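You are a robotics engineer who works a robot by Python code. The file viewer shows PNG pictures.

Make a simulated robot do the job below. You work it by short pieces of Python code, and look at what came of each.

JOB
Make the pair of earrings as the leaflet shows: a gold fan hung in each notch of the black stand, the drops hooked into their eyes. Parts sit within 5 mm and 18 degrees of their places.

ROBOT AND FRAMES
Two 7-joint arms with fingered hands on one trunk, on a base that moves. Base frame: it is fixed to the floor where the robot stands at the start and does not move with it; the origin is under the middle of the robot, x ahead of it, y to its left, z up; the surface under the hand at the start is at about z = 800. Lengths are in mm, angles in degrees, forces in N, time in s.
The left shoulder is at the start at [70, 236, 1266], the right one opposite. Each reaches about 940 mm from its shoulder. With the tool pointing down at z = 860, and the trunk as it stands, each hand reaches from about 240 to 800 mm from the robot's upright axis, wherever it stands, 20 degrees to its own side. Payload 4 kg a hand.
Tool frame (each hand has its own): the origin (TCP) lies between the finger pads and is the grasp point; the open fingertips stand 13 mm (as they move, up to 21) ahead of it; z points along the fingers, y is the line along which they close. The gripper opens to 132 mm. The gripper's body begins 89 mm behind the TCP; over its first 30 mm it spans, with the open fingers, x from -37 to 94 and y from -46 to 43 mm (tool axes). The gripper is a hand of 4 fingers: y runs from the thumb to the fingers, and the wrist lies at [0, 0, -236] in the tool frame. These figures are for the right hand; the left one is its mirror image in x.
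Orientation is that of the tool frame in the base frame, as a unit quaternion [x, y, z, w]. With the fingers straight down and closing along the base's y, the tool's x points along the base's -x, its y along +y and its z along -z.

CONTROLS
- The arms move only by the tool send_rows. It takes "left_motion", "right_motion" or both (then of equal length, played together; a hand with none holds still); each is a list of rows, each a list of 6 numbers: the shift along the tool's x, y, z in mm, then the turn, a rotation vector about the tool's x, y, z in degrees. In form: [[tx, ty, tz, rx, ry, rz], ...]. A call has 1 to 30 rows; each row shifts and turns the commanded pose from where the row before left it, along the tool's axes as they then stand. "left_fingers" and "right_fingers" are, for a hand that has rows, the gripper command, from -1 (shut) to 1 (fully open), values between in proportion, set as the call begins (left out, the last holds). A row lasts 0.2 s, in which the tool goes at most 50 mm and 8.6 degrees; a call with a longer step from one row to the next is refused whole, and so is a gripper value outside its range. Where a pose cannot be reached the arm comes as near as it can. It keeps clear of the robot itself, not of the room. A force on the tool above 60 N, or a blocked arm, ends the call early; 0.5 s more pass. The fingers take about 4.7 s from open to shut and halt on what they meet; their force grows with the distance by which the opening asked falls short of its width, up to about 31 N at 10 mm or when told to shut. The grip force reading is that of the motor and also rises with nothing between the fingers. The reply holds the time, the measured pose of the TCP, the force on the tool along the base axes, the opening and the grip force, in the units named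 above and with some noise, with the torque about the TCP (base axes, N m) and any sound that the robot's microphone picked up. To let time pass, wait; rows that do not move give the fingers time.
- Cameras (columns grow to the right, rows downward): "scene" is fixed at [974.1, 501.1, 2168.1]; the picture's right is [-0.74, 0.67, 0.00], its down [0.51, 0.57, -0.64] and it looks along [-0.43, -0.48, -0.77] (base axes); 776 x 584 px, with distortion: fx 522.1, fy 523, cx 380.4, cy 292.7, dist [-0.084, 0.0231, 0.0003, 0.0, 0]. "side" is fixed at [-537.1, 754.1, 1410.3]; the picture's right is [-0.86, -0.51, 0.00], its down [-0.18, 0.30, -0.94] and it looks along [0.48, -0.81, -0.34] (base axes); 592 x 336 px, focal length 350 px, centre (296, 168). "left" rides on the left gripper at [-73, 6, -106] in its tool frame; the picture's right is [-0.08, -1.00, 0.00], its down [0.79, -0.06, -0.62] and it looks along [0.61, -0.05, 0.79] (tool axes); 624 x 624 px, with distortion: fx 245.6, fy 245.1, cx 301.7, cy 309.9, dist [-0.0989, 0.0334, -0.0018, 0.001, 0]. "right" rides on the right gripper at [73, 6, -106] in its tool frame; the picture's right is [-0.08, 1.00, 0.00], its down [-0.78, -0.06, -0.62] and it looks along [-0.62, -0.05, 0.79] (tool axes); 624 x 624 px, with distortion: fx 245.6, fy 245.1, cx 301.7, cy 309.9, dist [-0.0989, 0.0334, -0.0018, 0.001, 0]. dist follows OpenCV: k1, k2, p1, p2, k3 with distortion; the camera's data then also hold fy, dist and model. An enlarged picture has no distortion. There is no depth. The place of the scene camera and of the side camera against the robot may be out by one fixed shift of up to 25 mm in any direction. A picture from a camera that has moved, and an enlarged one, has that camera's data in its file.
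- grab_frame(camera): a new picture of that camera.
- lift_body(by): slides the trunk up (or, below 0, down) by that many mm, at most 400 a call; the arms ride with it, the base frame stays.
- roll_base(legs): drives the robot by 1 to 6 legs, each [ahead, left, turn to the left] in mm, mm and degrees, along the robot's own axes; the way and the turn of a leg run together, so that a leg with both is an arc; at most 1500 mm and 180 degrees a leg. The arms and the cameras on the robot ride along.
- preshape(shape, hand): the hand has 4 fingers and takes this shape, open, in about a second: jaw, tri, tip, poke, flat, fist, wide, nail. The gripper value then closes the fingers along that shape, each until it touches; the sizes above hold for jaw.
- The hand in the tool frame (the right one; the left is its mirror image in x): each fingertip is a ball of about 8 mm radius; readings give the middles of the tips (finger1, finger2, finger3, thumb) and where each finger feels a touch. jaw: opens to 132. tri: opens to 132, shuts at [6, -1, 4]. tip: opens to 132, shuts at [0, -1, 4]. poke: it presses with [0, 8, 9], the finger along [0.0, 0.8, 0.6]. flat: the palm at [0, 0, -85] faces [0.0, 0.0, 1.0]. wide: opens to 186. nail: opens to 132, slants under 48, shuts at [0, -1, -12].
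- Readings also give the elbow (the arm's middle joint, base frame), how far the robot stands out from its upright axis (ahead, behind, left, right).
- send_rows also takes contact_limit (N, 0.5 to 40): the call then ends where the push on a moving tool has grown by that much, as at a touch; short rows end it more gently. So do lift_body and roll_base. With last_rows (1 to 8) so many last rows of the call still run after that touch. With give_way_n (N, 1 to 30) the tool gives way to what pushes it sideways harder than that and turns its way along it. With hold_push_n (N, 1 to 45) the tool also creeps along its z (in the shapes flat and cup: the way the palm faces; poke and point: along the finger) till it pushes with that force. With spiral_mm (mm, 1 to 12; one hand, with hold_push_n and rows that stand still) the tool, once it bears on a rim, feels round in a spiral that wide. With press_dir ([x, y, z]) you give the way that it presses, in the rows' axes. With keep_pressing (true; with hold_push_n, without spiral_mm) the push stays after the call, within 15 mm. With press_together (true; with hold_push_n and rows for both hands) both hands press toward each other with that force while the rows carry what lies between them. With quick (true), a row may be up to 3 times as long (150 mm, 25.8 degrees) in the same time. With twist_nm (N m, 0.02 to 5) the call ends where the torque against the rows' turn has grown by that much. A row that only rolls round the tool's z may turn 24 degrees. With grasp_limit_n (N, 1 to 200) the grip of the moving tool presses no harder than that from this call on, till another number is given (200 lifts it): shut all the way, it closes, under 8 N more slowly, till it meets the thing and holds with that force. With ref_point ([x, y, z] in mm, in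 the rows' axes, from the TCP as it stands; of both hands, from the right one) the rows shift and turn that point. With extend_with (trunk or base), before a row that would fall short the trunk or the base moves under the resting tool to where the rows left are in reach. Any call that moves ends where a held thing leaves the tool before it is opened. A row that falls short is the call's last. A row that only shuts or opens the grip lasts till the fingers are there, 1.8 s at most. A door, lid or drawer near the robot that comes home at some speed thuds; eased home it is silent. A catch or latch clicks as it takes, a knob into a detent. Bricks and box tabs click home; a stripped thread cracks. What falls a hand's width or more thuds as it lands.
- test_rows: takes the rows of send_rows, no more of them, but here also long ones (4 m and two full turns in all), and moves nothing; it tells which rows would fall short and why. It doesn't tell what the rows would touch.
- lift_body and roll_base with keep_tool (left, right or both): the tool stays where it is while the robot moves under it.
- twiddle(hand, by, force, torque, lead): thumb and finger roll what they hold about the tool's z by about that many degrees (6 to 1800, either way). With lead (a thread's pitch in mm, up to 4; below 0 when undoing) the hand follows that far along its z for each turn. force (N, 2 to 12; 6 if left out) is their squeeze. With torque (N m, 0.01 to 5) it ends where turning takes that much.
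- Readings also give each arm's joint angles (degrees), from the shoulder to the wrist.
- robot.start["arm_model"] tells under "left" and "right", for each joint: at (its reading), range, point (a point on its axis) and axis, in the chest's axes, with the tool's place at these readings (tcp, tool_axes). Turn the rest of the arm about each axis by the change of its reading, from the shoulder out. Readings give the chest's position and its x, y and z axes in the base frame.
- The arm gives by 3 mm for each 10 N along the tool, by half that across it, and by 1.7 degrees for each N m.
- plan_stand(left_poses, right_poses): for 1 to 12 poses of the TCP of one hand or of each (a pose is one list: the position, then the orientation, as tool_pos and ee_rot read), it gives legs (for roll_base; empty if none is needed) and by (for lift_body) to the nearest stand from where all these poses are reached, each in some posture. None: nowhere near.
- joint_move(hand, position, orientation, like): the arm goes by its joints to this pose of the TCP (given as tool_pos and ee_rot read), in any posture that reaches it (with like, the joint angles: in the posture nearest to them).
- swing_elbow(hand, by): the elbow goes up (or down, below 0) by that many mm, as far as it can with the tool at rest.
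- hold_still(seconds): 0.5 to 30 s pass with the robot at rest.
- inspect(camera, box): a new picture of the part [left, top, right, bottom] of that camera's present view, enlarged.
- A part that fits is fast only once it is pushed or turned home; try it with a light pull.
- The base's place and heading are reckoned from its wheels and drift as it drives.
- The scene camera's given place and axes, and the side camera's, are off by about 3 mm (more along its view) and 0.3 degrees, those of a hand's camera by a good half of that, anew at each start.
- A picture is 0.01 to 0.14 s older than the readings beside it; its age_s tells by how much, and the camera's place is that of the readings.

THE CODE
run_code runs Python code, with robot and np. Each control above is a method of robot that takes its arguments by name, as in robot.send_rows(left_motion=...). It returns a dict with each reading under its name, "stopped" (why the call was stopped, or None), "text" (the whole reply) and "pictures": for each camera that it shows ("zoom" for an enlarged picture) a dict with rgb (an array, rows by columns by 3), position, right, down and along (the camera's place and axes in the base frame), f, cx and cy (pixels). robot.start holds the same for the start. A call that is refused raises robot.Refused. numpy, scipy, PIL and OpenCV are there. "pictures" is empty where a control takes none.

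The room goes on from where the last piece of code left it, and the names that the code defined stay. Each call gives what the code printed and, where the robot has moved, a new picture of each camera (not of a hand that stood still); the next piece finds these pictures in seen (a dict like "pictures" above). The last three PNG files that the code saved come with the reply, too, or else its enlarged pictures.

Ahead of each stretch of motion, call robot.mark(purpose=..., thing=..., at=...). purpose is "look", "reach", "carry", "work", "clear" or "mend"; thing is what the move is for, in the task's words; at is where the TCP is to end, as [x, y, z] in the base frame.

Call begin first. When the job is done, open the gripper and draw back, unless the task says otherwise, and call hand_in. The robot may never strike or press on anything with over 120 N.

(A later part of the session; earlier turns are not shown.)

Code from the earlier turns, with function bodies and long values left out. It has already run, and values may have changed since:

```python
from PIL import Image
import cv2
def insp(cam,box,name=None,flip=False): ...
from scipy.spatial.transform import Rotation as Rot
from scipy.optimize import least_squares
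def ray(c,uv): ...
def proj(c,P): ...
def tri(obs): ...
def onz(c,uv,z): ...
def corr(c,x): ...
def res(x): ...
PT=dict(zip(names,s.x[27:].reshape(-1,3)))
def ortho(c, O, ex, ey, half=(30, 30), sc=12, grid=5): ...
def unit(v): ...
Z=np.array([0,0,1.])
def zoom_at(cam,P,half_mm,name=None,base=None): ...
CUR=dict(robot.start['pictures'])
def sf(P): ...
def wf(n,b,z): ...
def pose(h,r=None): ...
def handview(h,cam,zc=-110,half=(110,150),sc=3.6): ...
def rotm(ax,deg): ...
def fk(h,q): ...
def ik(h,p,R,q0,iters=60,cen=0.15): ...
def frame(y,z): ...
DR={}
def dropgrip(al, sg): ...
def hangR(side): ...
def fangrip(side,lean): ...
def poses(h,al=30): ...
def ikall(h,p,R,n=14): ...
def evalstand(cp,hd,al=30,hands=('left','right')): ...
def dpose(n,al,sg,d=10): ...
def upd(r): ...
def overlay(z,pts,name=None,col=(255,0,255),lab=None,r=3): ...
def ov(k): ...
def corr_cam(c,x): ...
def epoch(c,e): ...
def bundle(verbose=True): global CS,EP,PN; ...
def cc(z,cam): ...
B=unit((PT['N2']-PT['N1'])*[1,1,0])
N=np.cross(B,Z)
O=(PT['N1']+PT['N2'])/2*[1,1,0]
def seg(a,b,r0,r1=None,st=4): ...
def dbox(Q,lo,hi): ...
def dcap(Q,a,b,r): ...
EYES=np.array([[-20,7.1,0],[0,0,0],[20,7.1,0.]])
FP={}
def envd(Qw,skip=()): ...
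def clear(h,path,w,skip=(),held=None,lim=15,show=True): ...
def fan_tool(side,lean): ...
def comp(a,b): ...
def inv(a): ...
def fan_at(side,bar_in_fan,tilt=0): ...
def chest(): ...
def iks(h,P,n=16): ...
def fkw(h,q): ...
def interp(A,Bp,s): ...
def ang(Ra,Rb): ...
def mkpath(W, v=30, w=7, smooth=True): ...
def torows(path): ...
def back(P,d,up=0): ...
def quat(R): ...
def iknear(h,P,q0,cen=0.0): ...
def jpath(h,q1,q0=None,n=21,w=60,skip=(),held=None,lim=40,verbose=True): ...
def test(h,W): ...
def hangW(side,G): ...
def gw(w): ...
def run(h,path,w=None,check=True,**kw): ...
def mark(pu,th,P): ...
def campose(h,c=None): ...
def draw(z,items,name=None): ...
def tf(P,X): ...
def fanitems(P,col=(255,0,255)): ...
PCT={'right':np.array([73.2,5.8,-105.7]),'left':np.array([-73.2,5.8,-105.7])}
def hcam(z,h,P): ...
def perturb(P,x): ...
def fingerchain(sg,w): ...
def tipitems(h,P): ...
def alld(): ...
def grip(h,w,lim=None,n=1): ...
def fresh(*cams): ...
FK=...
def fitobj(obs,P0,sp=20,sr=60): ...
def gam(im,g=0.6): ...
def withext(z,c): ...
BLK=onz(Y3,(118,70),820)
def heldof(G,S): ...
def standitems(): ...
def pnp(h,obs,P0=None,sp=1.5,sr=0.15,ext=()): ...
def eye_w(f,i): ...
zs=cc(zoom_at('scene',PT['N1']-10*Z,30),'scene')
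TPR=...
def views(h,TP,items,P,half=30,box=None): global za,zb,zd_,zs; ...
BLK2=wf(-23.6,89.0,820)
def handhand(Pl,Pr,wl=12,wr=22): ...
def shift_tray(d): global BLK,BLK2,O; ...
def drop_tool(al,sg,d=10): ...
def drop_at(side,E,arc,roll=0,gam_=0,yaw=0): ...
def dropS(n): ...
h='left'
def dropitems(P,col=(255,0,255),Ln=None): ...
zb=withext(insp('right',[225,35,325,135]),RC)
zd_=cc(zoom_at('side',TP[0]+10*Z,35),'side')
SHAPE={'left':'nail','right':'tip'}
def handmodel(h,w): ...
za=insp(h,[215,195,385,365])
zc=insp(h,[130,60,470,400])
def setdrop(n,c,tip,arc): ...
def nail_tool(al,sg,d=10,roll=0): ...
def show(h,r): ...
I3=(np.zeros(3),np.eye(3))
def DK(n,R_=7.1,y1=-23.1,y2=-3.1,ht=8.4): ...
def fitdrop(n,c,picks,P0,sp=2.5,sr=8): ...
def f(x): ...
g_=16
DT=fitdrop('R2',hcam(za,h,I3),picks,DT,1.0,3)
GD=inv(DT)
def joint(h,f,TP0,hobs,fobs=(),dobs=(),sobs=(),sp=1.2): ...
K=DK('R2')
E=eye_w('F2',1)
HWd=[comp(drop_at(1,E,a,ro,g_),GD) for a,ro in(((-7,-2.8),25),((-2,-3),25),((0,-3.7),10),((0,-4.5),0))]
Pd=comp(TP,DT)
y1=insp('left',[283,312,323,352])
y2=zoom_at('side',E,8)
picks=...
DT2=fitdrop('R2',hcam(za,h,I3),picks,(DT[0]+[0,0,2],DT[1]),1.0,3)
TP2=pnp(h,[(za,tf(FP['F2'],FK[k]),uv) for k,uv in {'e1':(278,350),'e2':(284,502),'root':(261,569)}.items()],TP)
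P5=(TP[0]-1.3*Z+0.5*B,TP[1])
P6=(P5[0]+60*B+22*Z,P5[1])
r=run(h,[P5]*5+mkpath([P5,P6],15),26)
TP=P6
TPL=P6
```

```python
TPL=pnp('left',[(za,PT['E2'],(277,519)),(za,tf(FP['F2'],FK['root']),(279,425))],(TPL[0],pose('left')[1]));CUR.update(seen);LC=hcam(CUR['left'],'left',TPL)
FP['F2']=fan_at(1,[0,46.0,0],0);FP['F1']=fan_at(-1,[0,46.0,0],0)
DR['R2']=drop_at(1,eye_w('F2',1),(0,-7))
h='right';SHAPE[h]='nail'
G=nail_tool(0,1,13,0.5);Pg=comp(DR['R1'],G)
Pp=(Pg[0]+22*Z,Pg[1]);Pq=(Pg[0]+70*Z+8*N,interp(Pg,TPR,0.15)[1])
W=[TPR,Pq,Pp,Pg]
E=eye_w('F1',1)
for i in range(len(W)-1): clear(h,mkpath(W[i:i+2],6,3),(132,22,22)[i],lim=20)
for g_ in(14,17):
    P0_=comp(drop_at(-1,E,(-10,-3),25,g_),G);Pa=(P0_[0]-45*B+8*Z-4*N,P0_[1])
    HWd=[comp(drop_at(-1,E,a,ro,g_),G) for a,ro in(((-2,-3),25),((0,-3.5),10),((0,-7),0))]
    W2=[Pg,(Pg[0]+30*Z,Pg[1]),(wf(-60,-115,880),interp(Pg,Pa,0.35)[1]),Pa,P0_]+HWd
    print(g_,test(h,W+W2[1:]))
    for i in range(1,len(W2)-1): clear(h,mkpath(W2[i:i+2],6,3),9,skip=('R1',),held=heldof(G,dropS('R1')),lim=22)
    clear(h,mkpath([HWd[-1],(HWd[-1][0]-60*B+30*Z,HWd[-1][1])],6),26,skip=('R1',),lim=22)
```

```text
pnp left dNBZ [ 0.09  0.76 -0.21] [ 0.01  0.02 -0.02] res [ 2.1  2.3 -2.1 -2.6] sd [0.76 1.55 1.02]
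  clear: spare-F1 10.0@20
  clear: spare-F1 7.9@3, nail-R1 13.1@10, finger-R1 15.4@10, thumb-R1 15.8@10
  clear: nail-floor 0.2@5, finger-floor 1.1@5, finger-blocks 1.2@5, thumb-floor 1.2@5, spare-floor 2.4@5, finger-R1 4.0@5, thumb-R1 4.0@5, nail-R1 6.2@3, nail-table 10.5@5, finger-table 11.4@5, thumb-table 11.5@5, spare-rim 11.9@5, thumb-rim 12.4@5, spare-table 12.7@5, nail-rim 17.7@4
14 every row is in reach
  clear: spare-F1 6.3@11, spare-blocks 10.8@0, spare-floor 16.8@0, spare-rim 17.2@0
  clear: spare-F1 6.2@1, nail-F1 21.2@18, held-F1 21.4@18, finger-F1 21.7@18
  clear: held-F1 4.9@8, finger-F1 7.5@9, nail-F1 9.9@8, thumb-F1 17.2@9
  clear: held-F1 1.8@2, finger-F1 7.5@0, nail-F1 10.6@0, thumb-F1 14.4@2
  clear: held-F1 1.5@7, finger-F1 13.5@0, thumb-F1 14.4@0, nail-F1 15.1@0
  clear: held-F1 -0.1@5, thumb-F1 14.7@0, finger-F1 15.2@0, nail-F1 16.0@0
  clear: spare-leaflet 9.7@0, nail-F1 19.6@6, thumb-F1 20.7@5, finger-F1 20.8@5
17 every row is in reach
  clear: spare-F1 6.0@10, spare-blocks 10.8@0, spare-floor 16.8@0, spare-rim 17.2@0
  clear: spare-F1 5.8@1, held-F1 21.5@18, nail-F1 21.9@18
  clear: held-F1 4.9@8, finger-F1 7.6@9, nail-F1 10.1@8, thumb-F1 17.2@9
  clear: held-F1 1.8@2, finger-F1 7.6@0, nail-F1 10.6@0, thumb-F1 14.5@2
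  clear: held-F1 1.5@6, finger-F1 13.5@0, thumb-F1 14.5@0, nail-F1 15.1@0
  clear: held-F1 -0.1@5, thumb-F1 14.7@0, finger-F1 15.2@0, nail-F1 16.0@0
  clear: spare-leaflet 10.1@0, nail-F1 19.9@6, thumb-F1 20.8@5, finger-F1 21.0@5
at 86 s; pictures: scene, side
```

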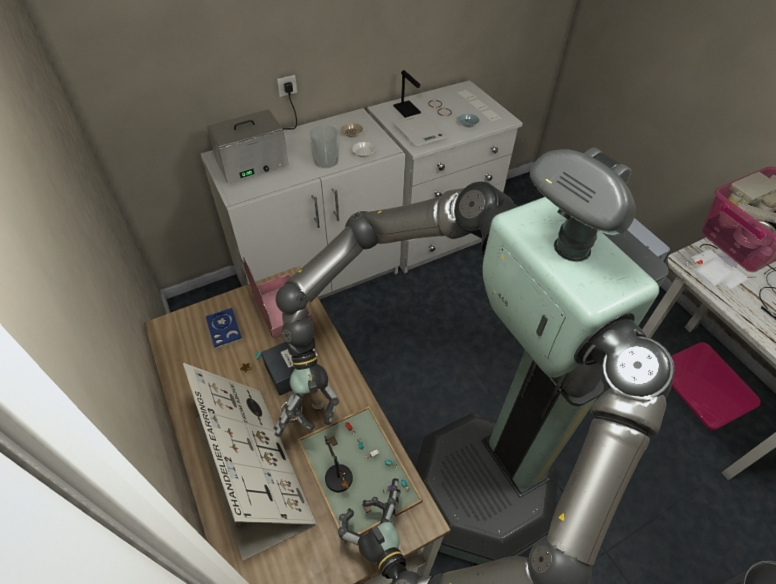

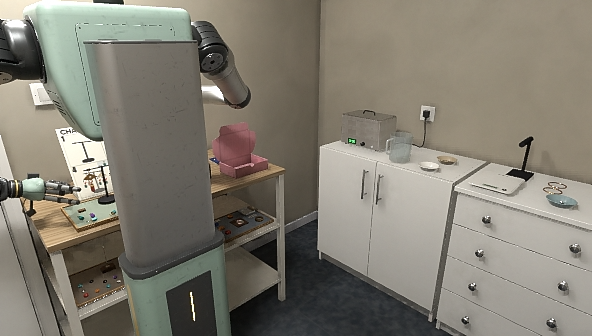

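```python
Pq=(Pg[0]+70*Z+8*N-20*B,interp(Pg,TPR,0.15)[1]);Pp=(Pg[0]+22*Z-3*B,Pg[1])
path=mkpath([TPR,Pq,Pp],[10,9],4);print(len(path));clear(h,path,(100,22),lim=20)
mark('reach','red drop',Pg)
r=upd(robot.preshape(shape='nail',hand=h))
r=run(h,path,21);show(h,r)
TP=Pp
def preview(h,TP,b1,b2):
    global za,zc
    fresh(h);za=insp(h,b1);zc=insp(h,b2)
    its=alld()+[('dots',[PT['Wt'],PT['Wr'],PT['Pt'],BLK,BLK2])]+tipitems(h,TP)
    Image.fromarray(gam(np.hstack([draw(hcam(za,h,TP),its),draw(hcam(zc,h,TP),its)]),0.8)).save('a.png')
preview(h,TP,[225,215,375,365],[200,60,400,260])
```

```text
20
  clear: nail-R1 13.4@19, finger-R1 15.2@19, thumb-R1 16.1@19, spare-F1 20.0@16
right t 91.3 at [ -84.09 -120.29  833.3 ] err [0.2  0.16 1.7 ] 0.29 deg w 20.7 gf 0.2 F [0.5, -0.1, -0.3] q [60.9, 33.7, -90.5, 91.0, -72.3, -24.3, 134.7]
91.3 [ -84.09 -120.29  833.3 ] w 20.7 gf 0.2 F [0.5, -0.1, -0.3] None 
  tips [[23.4, 101.9, -11.7], [-0.1, 19.1, -10.9], [-23.2, 102.2, -13.0], [0.0, -19.8, -11.9]] touch None 
   []
at 91 s; pictures: scene, right, side, a.png
```

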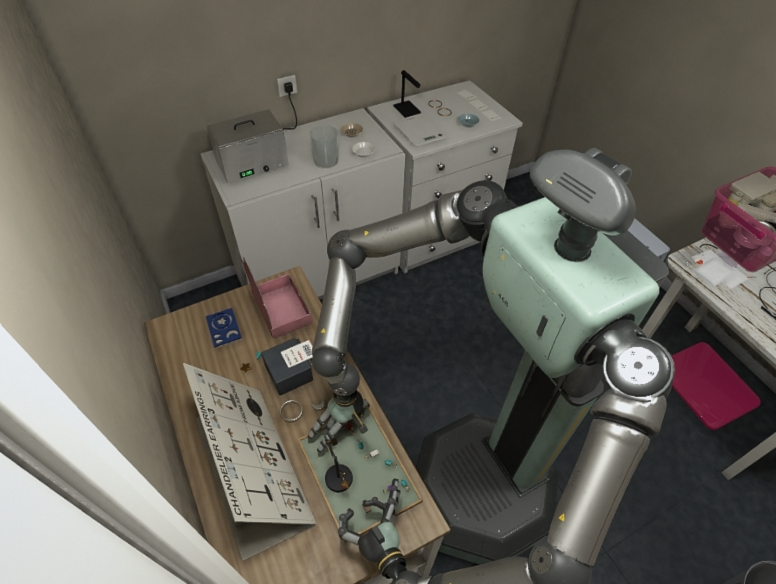

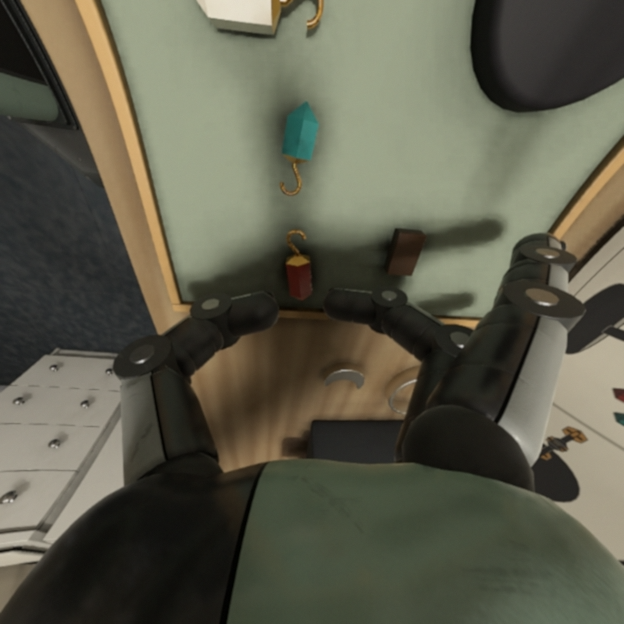

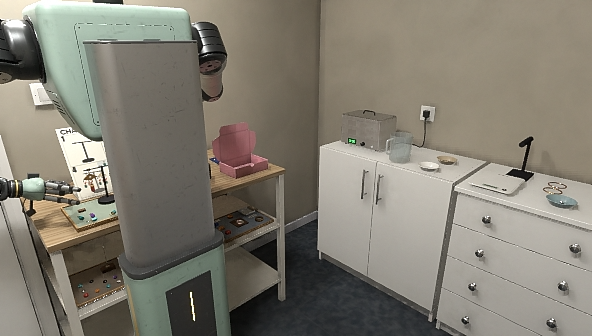

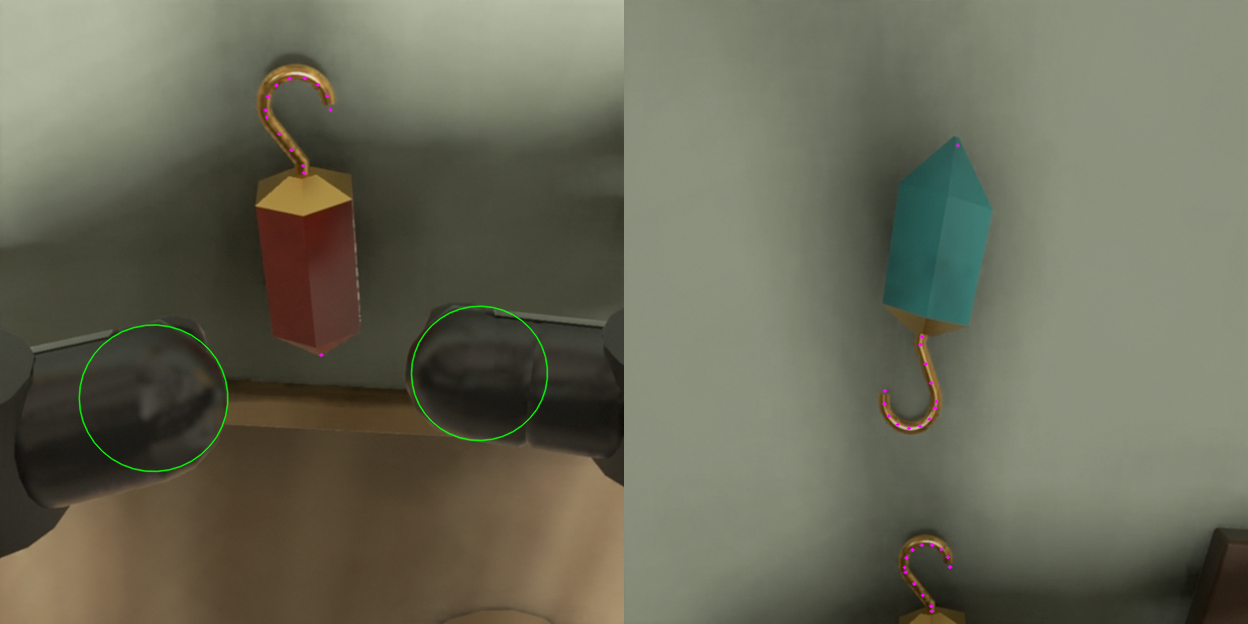

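```python
def pick(h,TP,Pg,n,dest,lift=None,lim=5,push=3,low=0):
    r=run(h,mkpath([TP,(Pg[0]+11*Z,Pg[1]),(Pg[0]+4*Z,Pg[1]),(Pg[0]-low*Z,Pg[1])],[10,6,3],3))
    print(r.get(h+'_touch'))
    if r['stopped'] or np.linalg.norm(r[h+'_ft_force'])>8: return None
    r=upd(robot.send_rows(**{h+'_motion':[[0,0,0.5,0,0,0],[0]*6,[0]*6]},hold_push_n=push));show(h,r)
    r=upd(robot.send_rows(**{h+'_motion':[[0]*6]*2,h+'_fingers':-1},grasp_limit_n=lim,hold_push_n=push));show(h,r)
    if r[h+'_grip_width']>12 or r[h+'_grip_width']<5: return None
    mark('carry',n,dest)
    lift=22*Z if lift is None else lift;P2=(Pg[0]+lift,Pg[1])
    r=run(h,[(Pg[0]-1*Z,Pg[1]),(Pg[0]+7*Z,Pg[1]),(Pg[0]+(7*Z+lift)/2,Pg[1]),P2]);show(h,r)
    return P2
TP=pnp(h,[(za,PT['R1t'],(321,356)),(za,PT['R1r'],(303,169)),(zc,PT['T1t'],(331,136)),(zc,PT['T1r'],(299,338))],(TP[0],pose(h)[1]))
Pg=(Pg[0]-0.5*Pg[1][:,1],Pg[1]);g_=14
TP=pick(h,TP,Pg,'red drop',comp(drop_at(-1,E,(0,-7),0,g_),G),22*Z-4*B) or Pg
Pd=comp(TP,inv(G))
views(h,TP,dropitems(Pd,Ln=29)+tipitems(h,TP),TP[0]+8*Z,25,box=[245,240,355,350])
```

```text
pnp right dNBZ [ 0.16 -0.96 -1.38] [-0.    0.   -0.04] res [-0.2 -0.5  0.1  1.   1.   0.9 -0.9 -4.7] sd [0.17 0.26 0.58]
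right t 92.5 at [ -84.74 -116.74  811.8 ] err [0.05 0.79 2.2 ] 0.08 deg w 20.7 gf 0.1 F [-0.2, -0.4, 0.0] q [59.1, 32.3, -91.3, 88.4, -69.7, -25.7, 132.8]
None
93.3 [ -85.19 -115.82  808.8 ] w 20.9 gf 0.2 F [-1.0, -0.1, 1.3] [-0.08, -0.1, 0.53] 
  tips [[23.4, 101.9, -11.7], [-0.6, 18.6, -11.2], [-23.2, 102.2, -13.0], [0.3, -19.0, -13.5]] touch [None, [0.4, 16.5, -3.2], None, [0.8, -20.0, -3.2]] 
   []
94.8 [ -83.85 -115.05  807.8 ] w 9.4 gf 4.7 F [0.9, -0.9, 3.3] [0.71, -0.05, 2.83] 
  tips [[22.9, 96.5, -6.6], [0.6, 11.0, -10.7], [-22.8, 96.8, -6.3], [-0.6, -14.8, -13.6]] touch [[22.6, 96.3, -0.6], [0.4, 5.4, -9.6], [-22.4, 96.2, -1.7], [0.3, -7.7, -9.8]] 
   []
right t 95.8 at [ -84.7  -120.35  830.5 ] err [ 0.09  1.18 -1.1 ] 0.16 deg w 8.8 gf 5.3 F [-0.1, -0.3, 0.2] q [60.4, 33.6, -90.0, 91.2, -72.5, -25.3, 134.8]
95.8 [ -84.7  -120.35  830.5 ] w 8.8 gf 5.3 F [-0.1, -0.3, 0.2] None 
  tips [[23.0, 91.7, -3.6], [0.6, 11.0, -10.7], [-22.9, 92.1, -2.8], [-0.6, -14.8, -13.6]] touch [None, [0.7, 5.9, -8.8], None, [-0.6, -7.9, -10.0]] 
   []
at 96 s; pictures: scene, right, side, a.png, b.png, c.png
```

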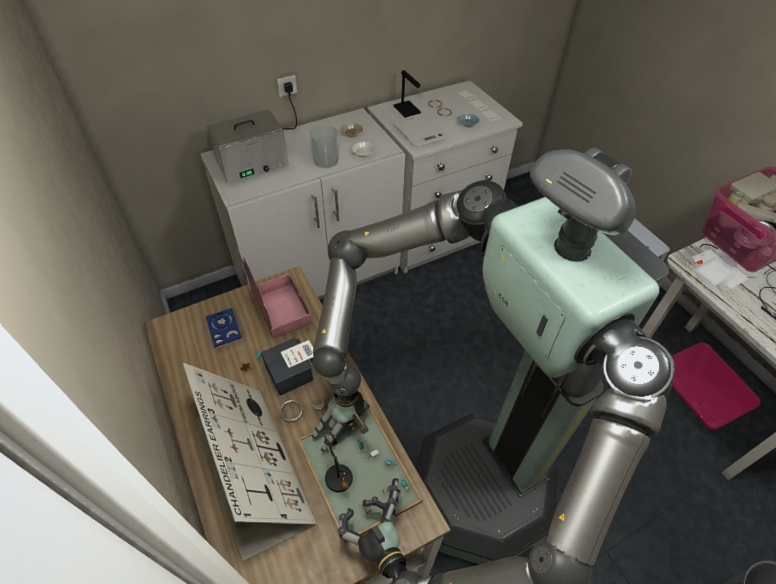

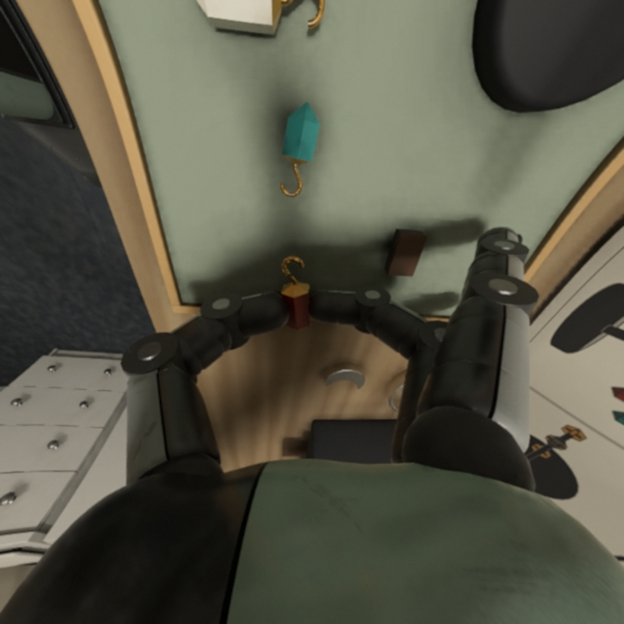

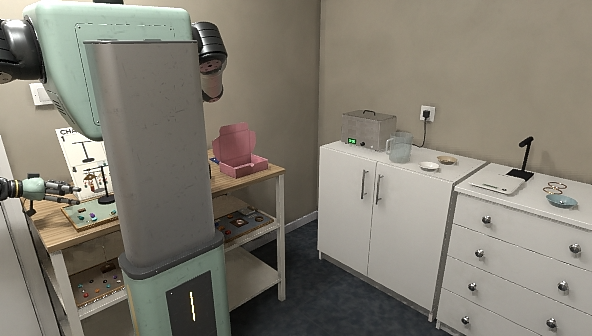

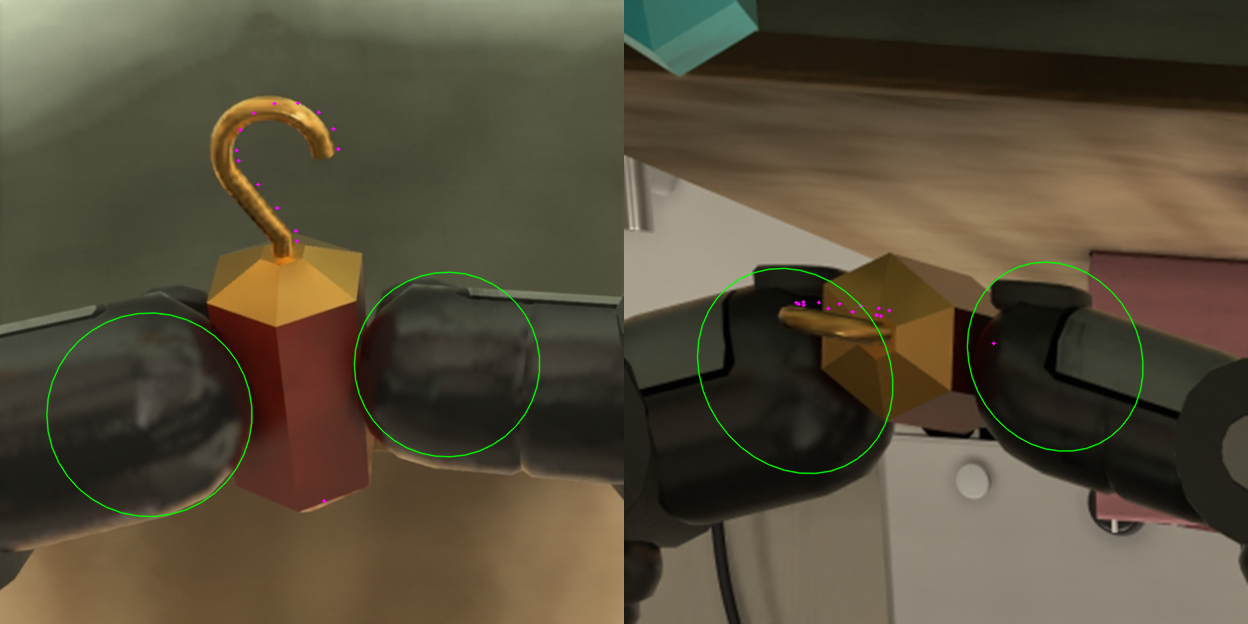

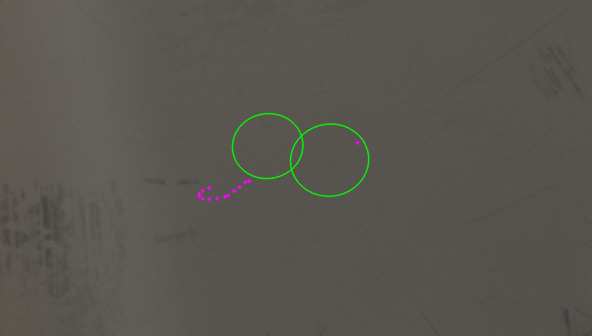

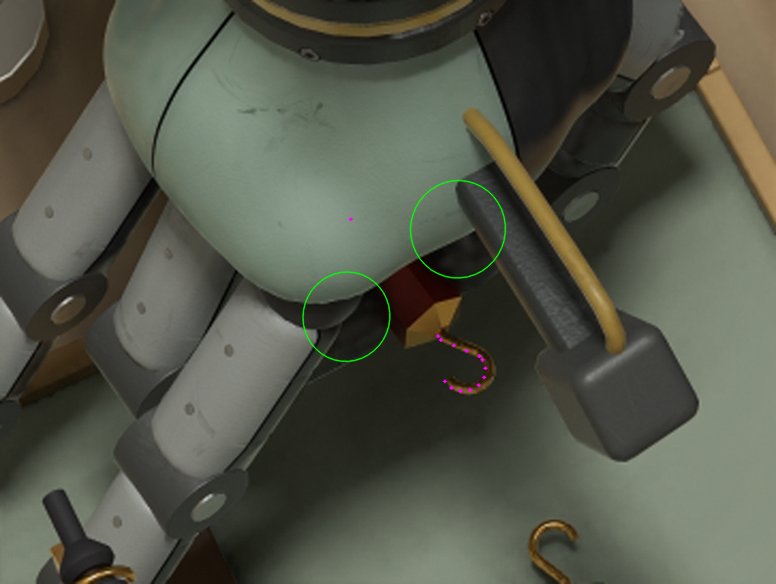

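```python
picks={'ut':(276,326),'u-':(208,304),'u+':(357,300),'u-b':(219,257),'u+b':(362,253),'lt':(300,512),'l-':(237,484),'l+':(370,484),'ht':(323,155)}
DT=fitdrop('R1',hcam(za,h,I3),picks,inv(G));GD=inv(DT);held=heldof(GD,dropS('R1'))
P0_=comp(drop_at(-1,E,(-10,-3),25,g_),GD);Pa=(P0_[0]-45*B+8*Z-4*N,P0_[1])
W=[TP,(TP[0]+14*Z-14*B,TP[1]),(wf(-60,-135,875),interp(TP,Pa,0.35)[1]),Pa,P0_]
path=mkpath(W,[20,25,20,11],8.3);c=clear(h,path,9,skip=('R1',),held=held,lim=20)
assert min(v[0] for v in c.values())>4
r=run(h,path);show(h,r)
TP=P0_;Pd=comp(TP,DT)
views(h,TP,dropitems(Pd,(0,255,255),29)+fanitems(FP['F1']),E+5*Z,28,box=[235,180,395,340])
```

```text
drop [ 0.66 -1.08 -1.81 -5.2   0.26 -0.13] res [ 1.  1.  0. -1. -1.  0.  1. -0. -1.  0. -0. -1. -0.  1.  0. -0.  0. -1.] sd [0.49 0.09 0.76 0.88 0.77 0.34]
  clear: spare-blocks 4.0@0, held-F1 5.1@15, spare-rim 8.4@0, finger-F1 8.4@16, spare-floor 8.8@0, nail-F1 10.7@15, thumb-F1 16.6@16, spare-F1 18.6@6, spare-table 19.1@0
right t 99.9 at [ -0.06 -39.27 881.7 ] err [-0.51  0.75 -0.04] 0.28 deg w 8.8 gf 5.0 F [0.2, 0.2, -0.4] q [52.7, 27.2, -86.8, 42.0, -43.0, 62.5, 79.1]
99.9 [ -0.06 -39.27 881.7 ] w 8.8 gf 5.0 F [0.2, 0.2, -0.4] None 
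  tips [[23.0, 91.7, -3.6], [0.6, 11.0, -10.7], [-22.9, 92.1, -2.8], [-0.6, -14.8, -13.6]] touch [None, [0.7, 4.8, -8.6], None, [0.8, -8.0, -9.9]] 
   []
at 100 s; pictures: scene, right, side, a.png, b.png, c.png
```

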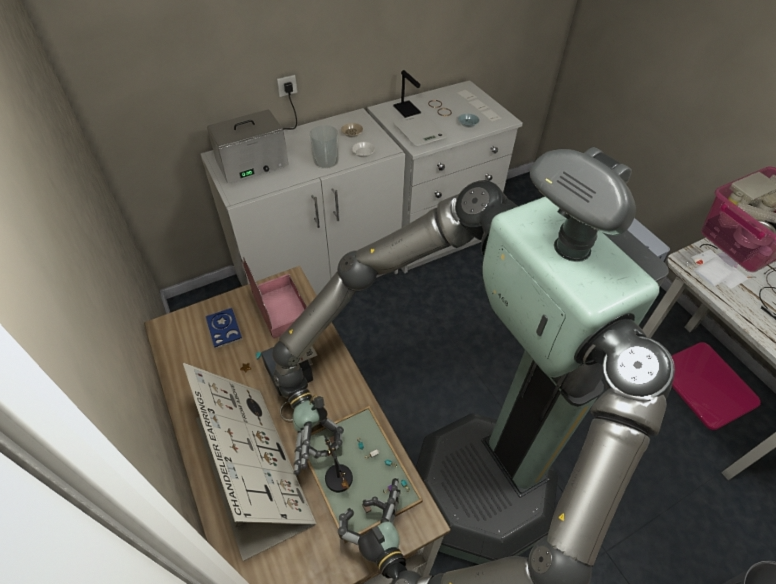

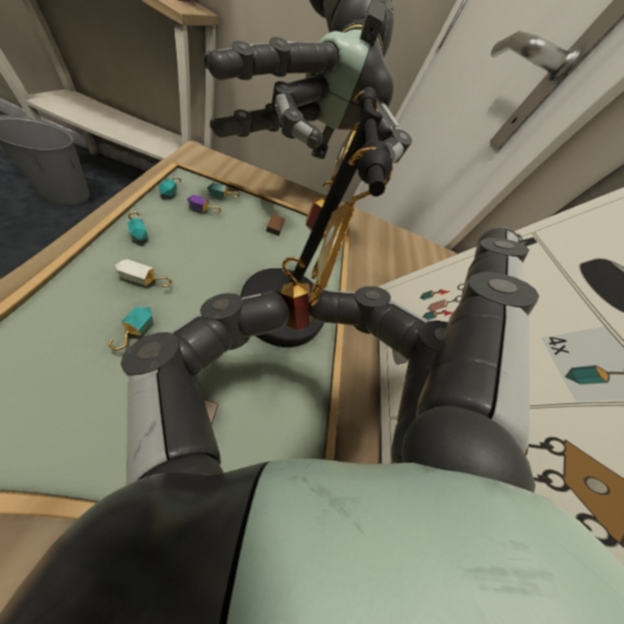

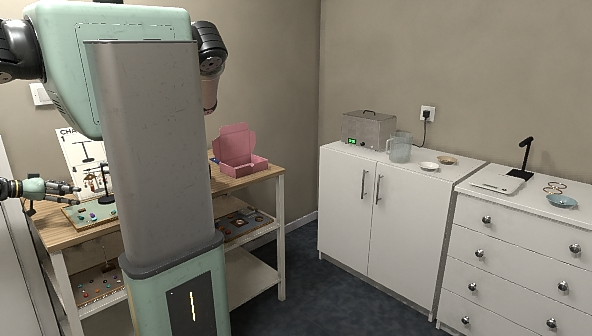

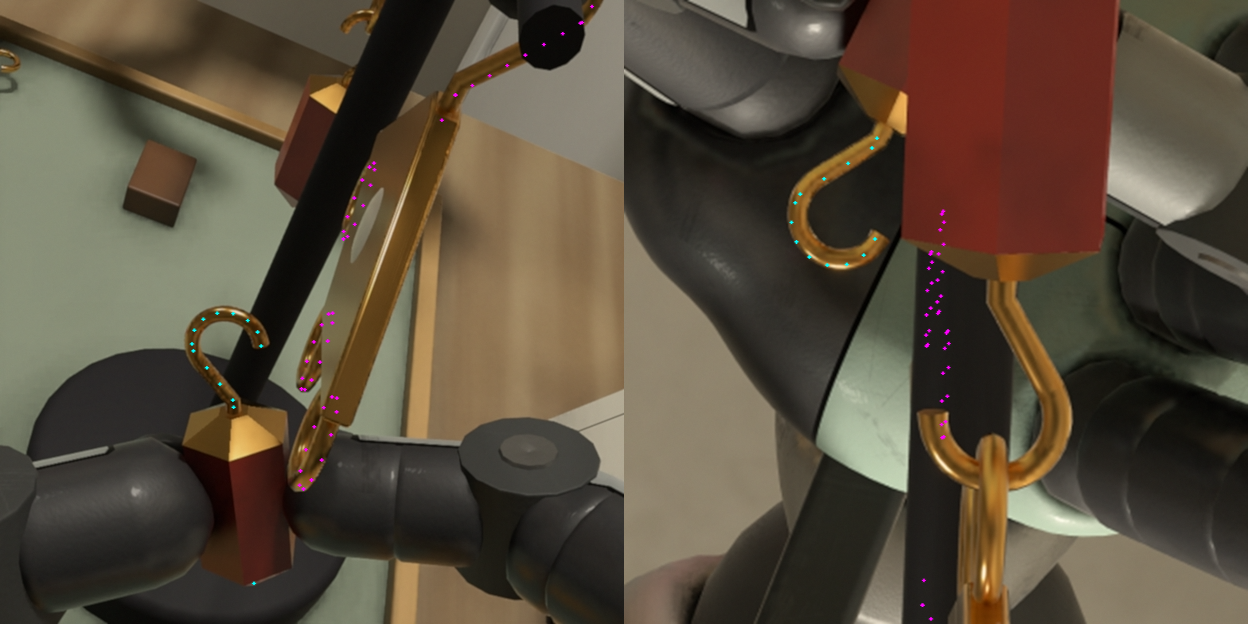

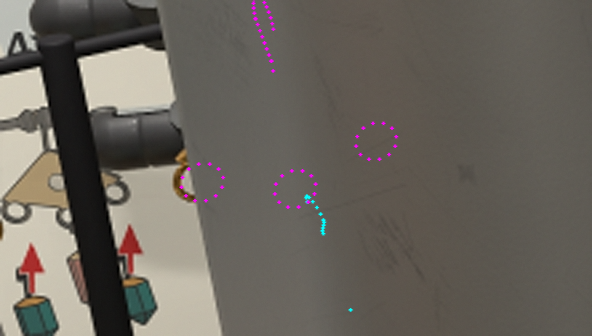

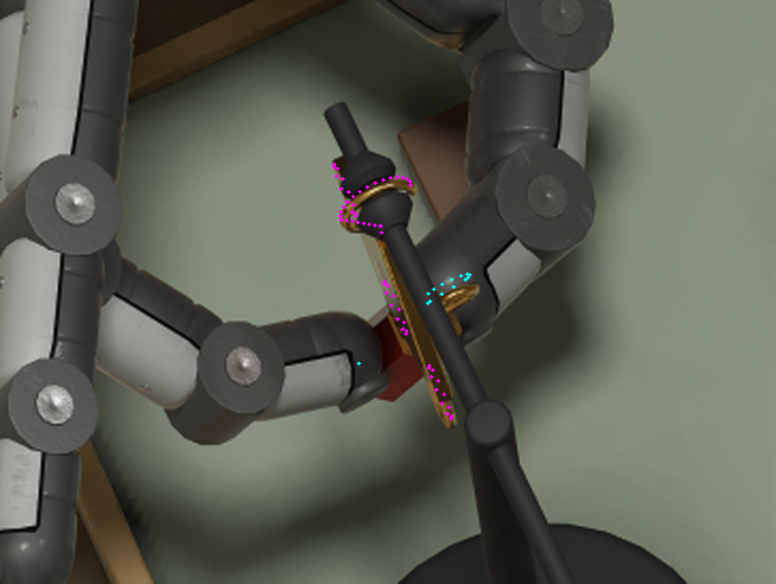

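```python
y1=cc(zoom_at('scene',PT['N1'],14),'scene');y2=cc(zoom_at('scene',PT['N2'],14),'scene')
Image.fromarray(gam(np.hstack([draw(y1,standitems())[100:480,200:580],draw(y2,standitems())[100:480,200:580]]),0.7)).resize((1216,608)).save('a.png')
for k,uv in(('E1',(334,108)),('N1',(376,190)),('Top',(488,422))): print(k,sf(onz(zs,uv,PT[k][2]))-sf(PT[k]))
y3=insp('right',[275,245,335,305]);y4=insp('right',[320,70,420,215])
Image.fromarray(gam(np.hstack([draw(hcam(y3,h,TP),dropitems(Pd,(0,255,255),29)+fanitems(FP['F1'])),draw(hcam(y4,h,TP),standitems()+fanitems(FP['F1']))]),0.7)).save('b.png')
y5=cc(zoom_at('scene',E,10),'scene');Image.fromarray(gam(draw(y5,dropitems(Pd,(0,255,255),29)+fanitems(FP['F1'])),0.7)).save('c.png')
```

```text
E1 [-0.06  0.13 -0.  ]
N1 [-0.49 -0.31 -0.  ]
Top [-0.28  0.84  0.  ]
at 100 s; pictures: a.png, b.png, c.png
```

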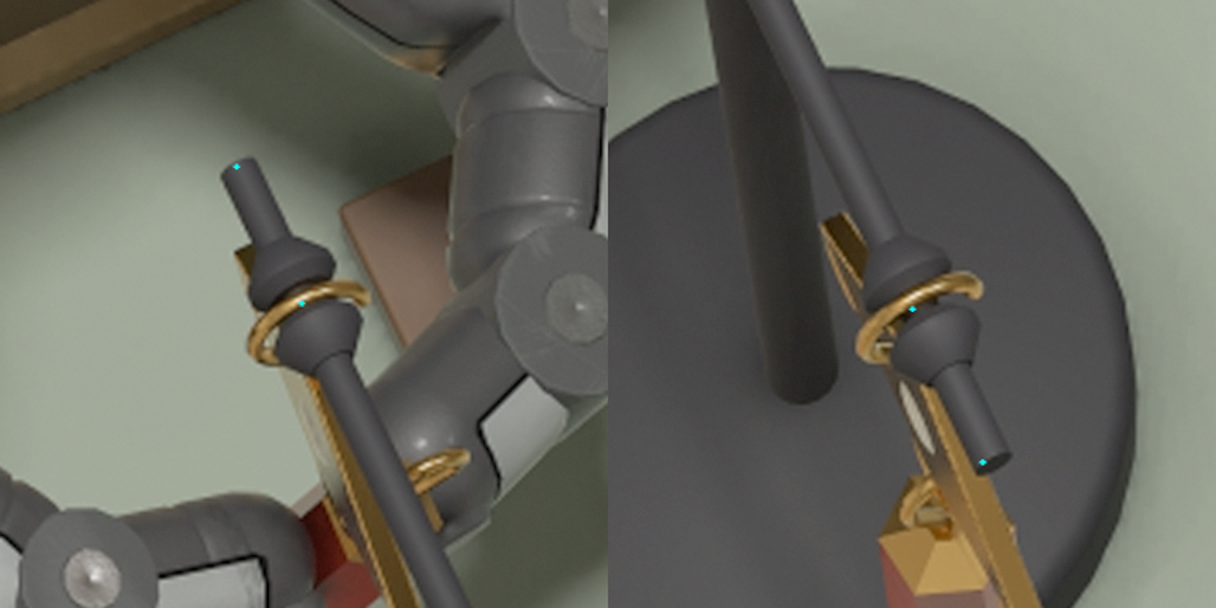

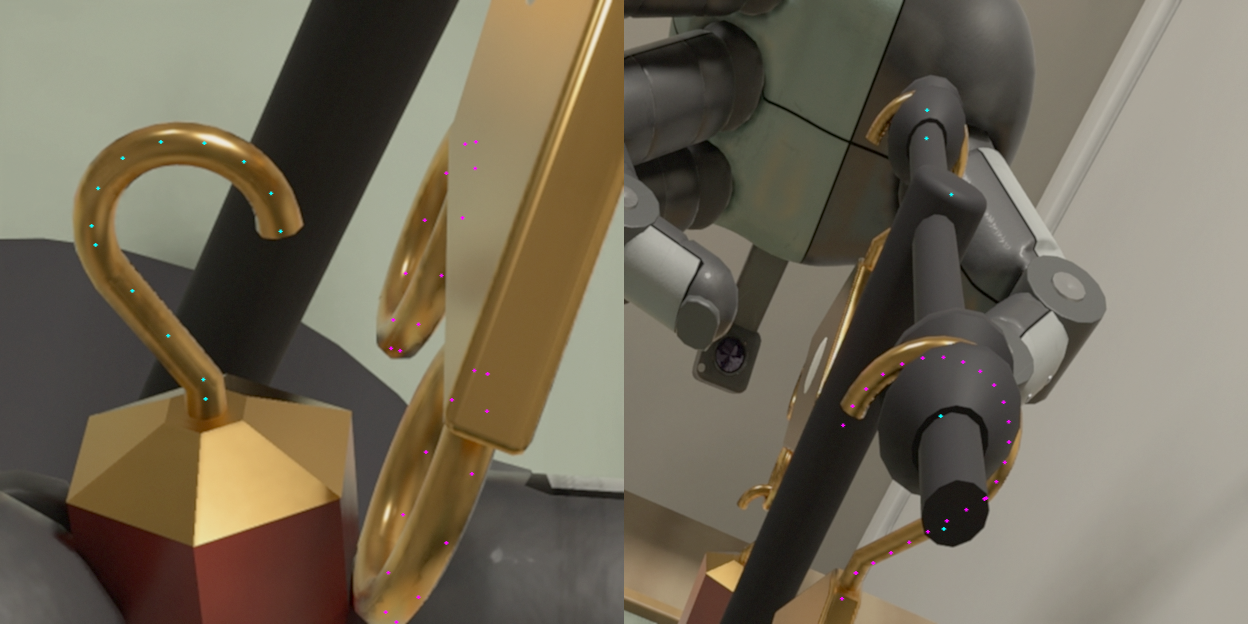

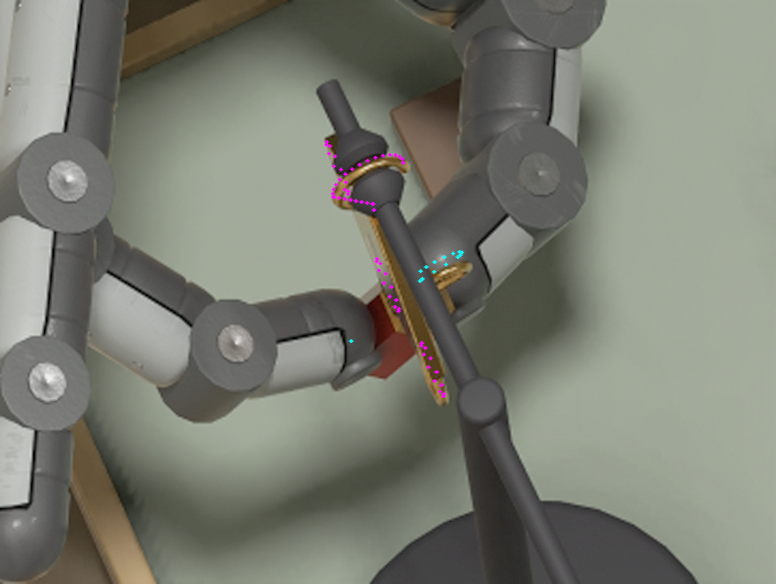

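```python
def joint(h,f,TP0,DT0,hobs,fobs=(),dobs=(),sobs=(),sp=1.5,sf_=(4,3,4)):
    F0=FP[f];hp=np.array([0,48.6,0]);piv=tf(F0,hp);rd=unit(DT0[0]-PCT[h])
    def mk(x):
        R=Rot.from_rotvec(np.radians(x[9]*N+x[10]*B+x[11]*Z)).as_matrix()@F0[1];return perturb(TP0,x),(piv+x[6:9]-R@hp,R),(DT0[0]+x[12]*rd,DT0[1])
    def rs(c,X,uv,s):
        dep=(X-c['position'])@c['along'];return (proj(c,X)[0]-uv)/np.hypot(1.2,s*c['f']/dep)
    g=lambda k:FK[k] if isinstance(k,str) else k
    def fn(x):
        T,F,D=mk(x);out=[x[:3]/sp,x[3:6]/0.2,x[6:9]/0.7,x[9:12]/np.array(sf_),x[12:]/1.0]
        out+=[rs(hcam(z,h,T),tf(F,g(k)),uv,.25) for z,k,uv in hobs]+[rs(c,tf(F,g(k)),uv,.3) for c,k,uv in fobs]+[rs(c,tf(comp(T,D),X),uv,s_) for c,X,uv,s_ in dobs]+[rs(hcam(z,h,T),X,uv,.5) for z,X,uv in sobs]
        return np.concatenate(out)
    s=least_squares(fn,np.zeros(13),loss='soft_l1',f_scale=2);print('tool',sf(O+s.x[:3]),'fan',sf(O+s.x[6:9]),s.x[9:],'res',s.fun[13:].round(1))
    return mk(s.x)
def ringext(c,F,i,d):
    t=np.linspace(0,2*np.pi,360);P=EYES[i]*[-1,1,1]+4.7*np.c_[np.cos(t),np.sin(t),0*t];return P[np.argmax(proj(c,tf(F,P))@np.array(d))]
def rel(TP,DT,E,side,ro,g_): 
    print('arc rel eye (N,B,Z)',sf(tf(comp(TP,DT),[0,8.7,0]))-sf(E),'planned',sf(tf(drop_at(side,E,(-10,-3),ro,g_),[0,8.7,0]))-sf(E),'eye',sf(E))
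c3=hcam(y3,h,TP)
TP1,F1n,DT1=joint(h,'F1',(TP[0],pose(h)[1]),DT,[(y3,'m0',(489,440)),(y3,ringext(c3,FP['F1'],1,(-.3,.95)),(402,339)),(za,'root',(447,112)),(za,'p',(367,224)),(y4,'tip',(229,410))],
 [(zs,'m0',(338,160)),(zs,'m2',(447,413)),(zs,'top',(374,184)),(zd_,'e2',(198.5,182))],[(zs,[-3.6,10.4,0],(475,290),.3),(zb,[4,8.25,0],(254,236),1.0)],[(y4,PT['E1'],(331,513)),(y4,PT['Top'],(338,193))])
E=tf(F1n,FK['e1']);rel(TP1,DT1,E,-1,25,g_)
Pd=comp(TP1,DT1)
Image.fromarray(gam(np.hstack([draw(hcam(y3,h,TP1),dropitems(Pd,(0,255,255),29)+fanitems(F1n)),draw(hcam(za,h,TP1),standitems()+fanitems(F1n))]),0.7)).save('b.png')
Image.fromarray(gam(draw(y5,dropitems(Pd,(0,255,255),29)+fanitems(F1n)),0.7)).save('c.png')
```

```text
tool [-0.18  1.38 -1.14] fan [-0.03  0.53 -0.02] [ 0.72  0.12 -1.12  1.05] res [-0.2  0.3 -0.2 -0.4  0.4 -0.6  0.6  1.  -0.8  0.2  0.2 -0.1 -0.3 -5.7 -0.1  1.2 -1.1 -0.1  0.1 -0.7 -0.3 -1.3 -0.1  0.7 -0.5 -1.4]
arc rel eye (N,B,Z) [-9.9  0.1 -4.8] planned [-10.    -0.73  -2.91] eye [ -0.13 -43.91 906.53]
at 100 s; pictures: b.png, c.png
```

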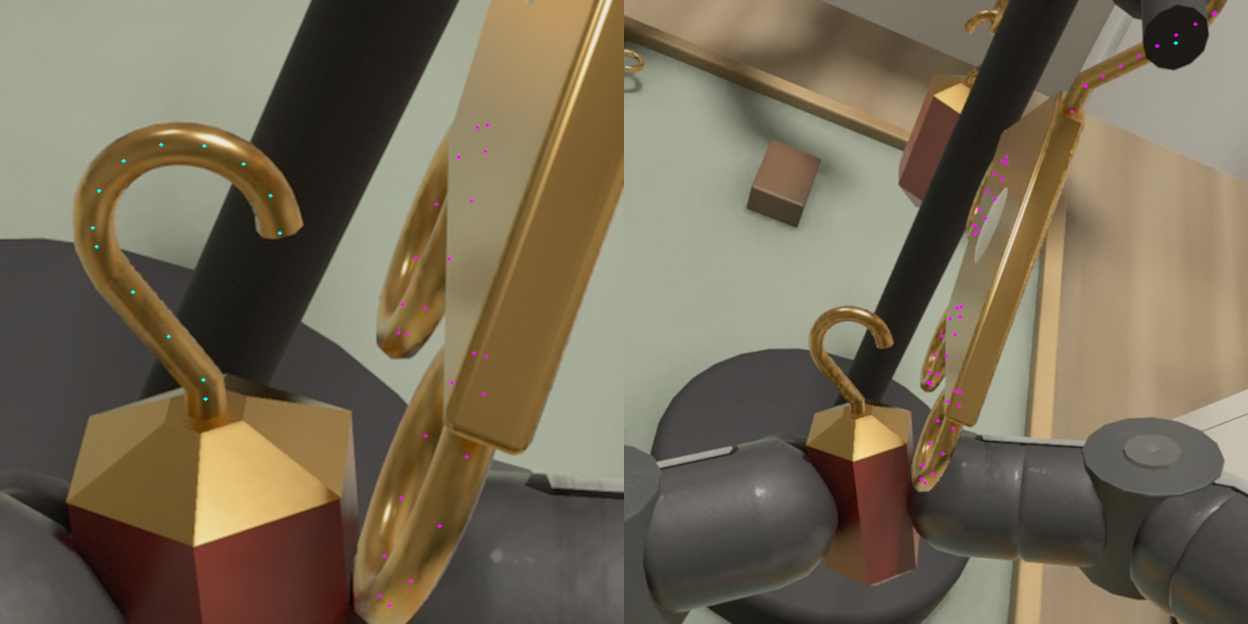

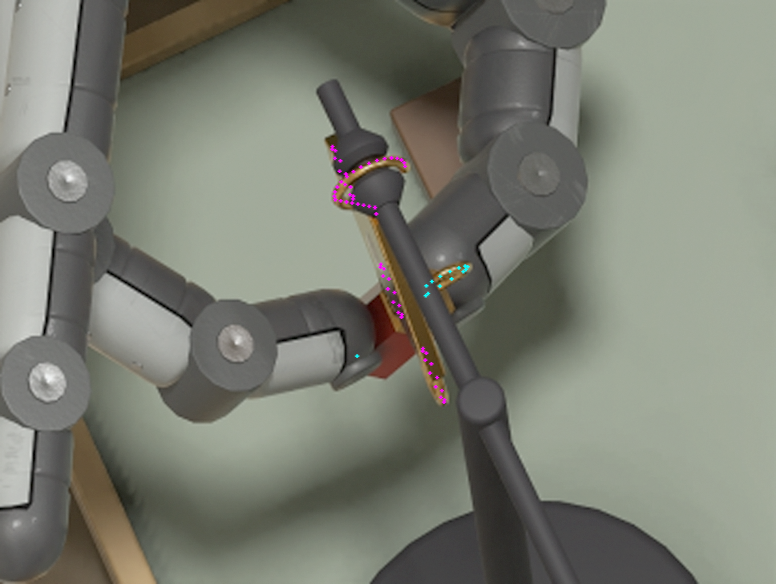

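```python
TP,FP['F1'],DT=TP1,F1n,DT1;GD=inv(DT)
P1=comp(drop_at(-1,E,(-6,-2.8),25,g_),GD)
r=run(h,mkpath([TP,P1],2.5,5));show(h,r)
TP=P1;Pd=comp(TP,DT)
views(h,TP,dropitems(Pd,(0,255,255),29)+fanitems(FP['F1']),E+5*Z,28,box=[270,235,350,315])
```

```text
right t 100.7 at [  3.73 -39.5  882.9 ] err [-0.49  0.04  0.22] 0.42 deg w 8.8 gf 5.2 F [0.4, 0.6, -0.2] q [52.7, 27.4, -86.2, 42.1, -43.0, 61.8, 79.1]
100.7 [  3.73 -39.5  882.9 ] w 8.8 gf 5.2 F [0.4, 0.6, -0.2] None 
  tips [[23.0, 91.7, -3.6], [0.6, 11.0, -10.7], [-22.9, 92.1, -2.8], [-0.6, -14.8, -13.6]] touch [None, [-0.1, 5.0, -9.7], None, [-0.4, -8.3, -9.9]] 
   []
at 101 s; pictures: scene, right, side, a.png, b.png, c.png
```

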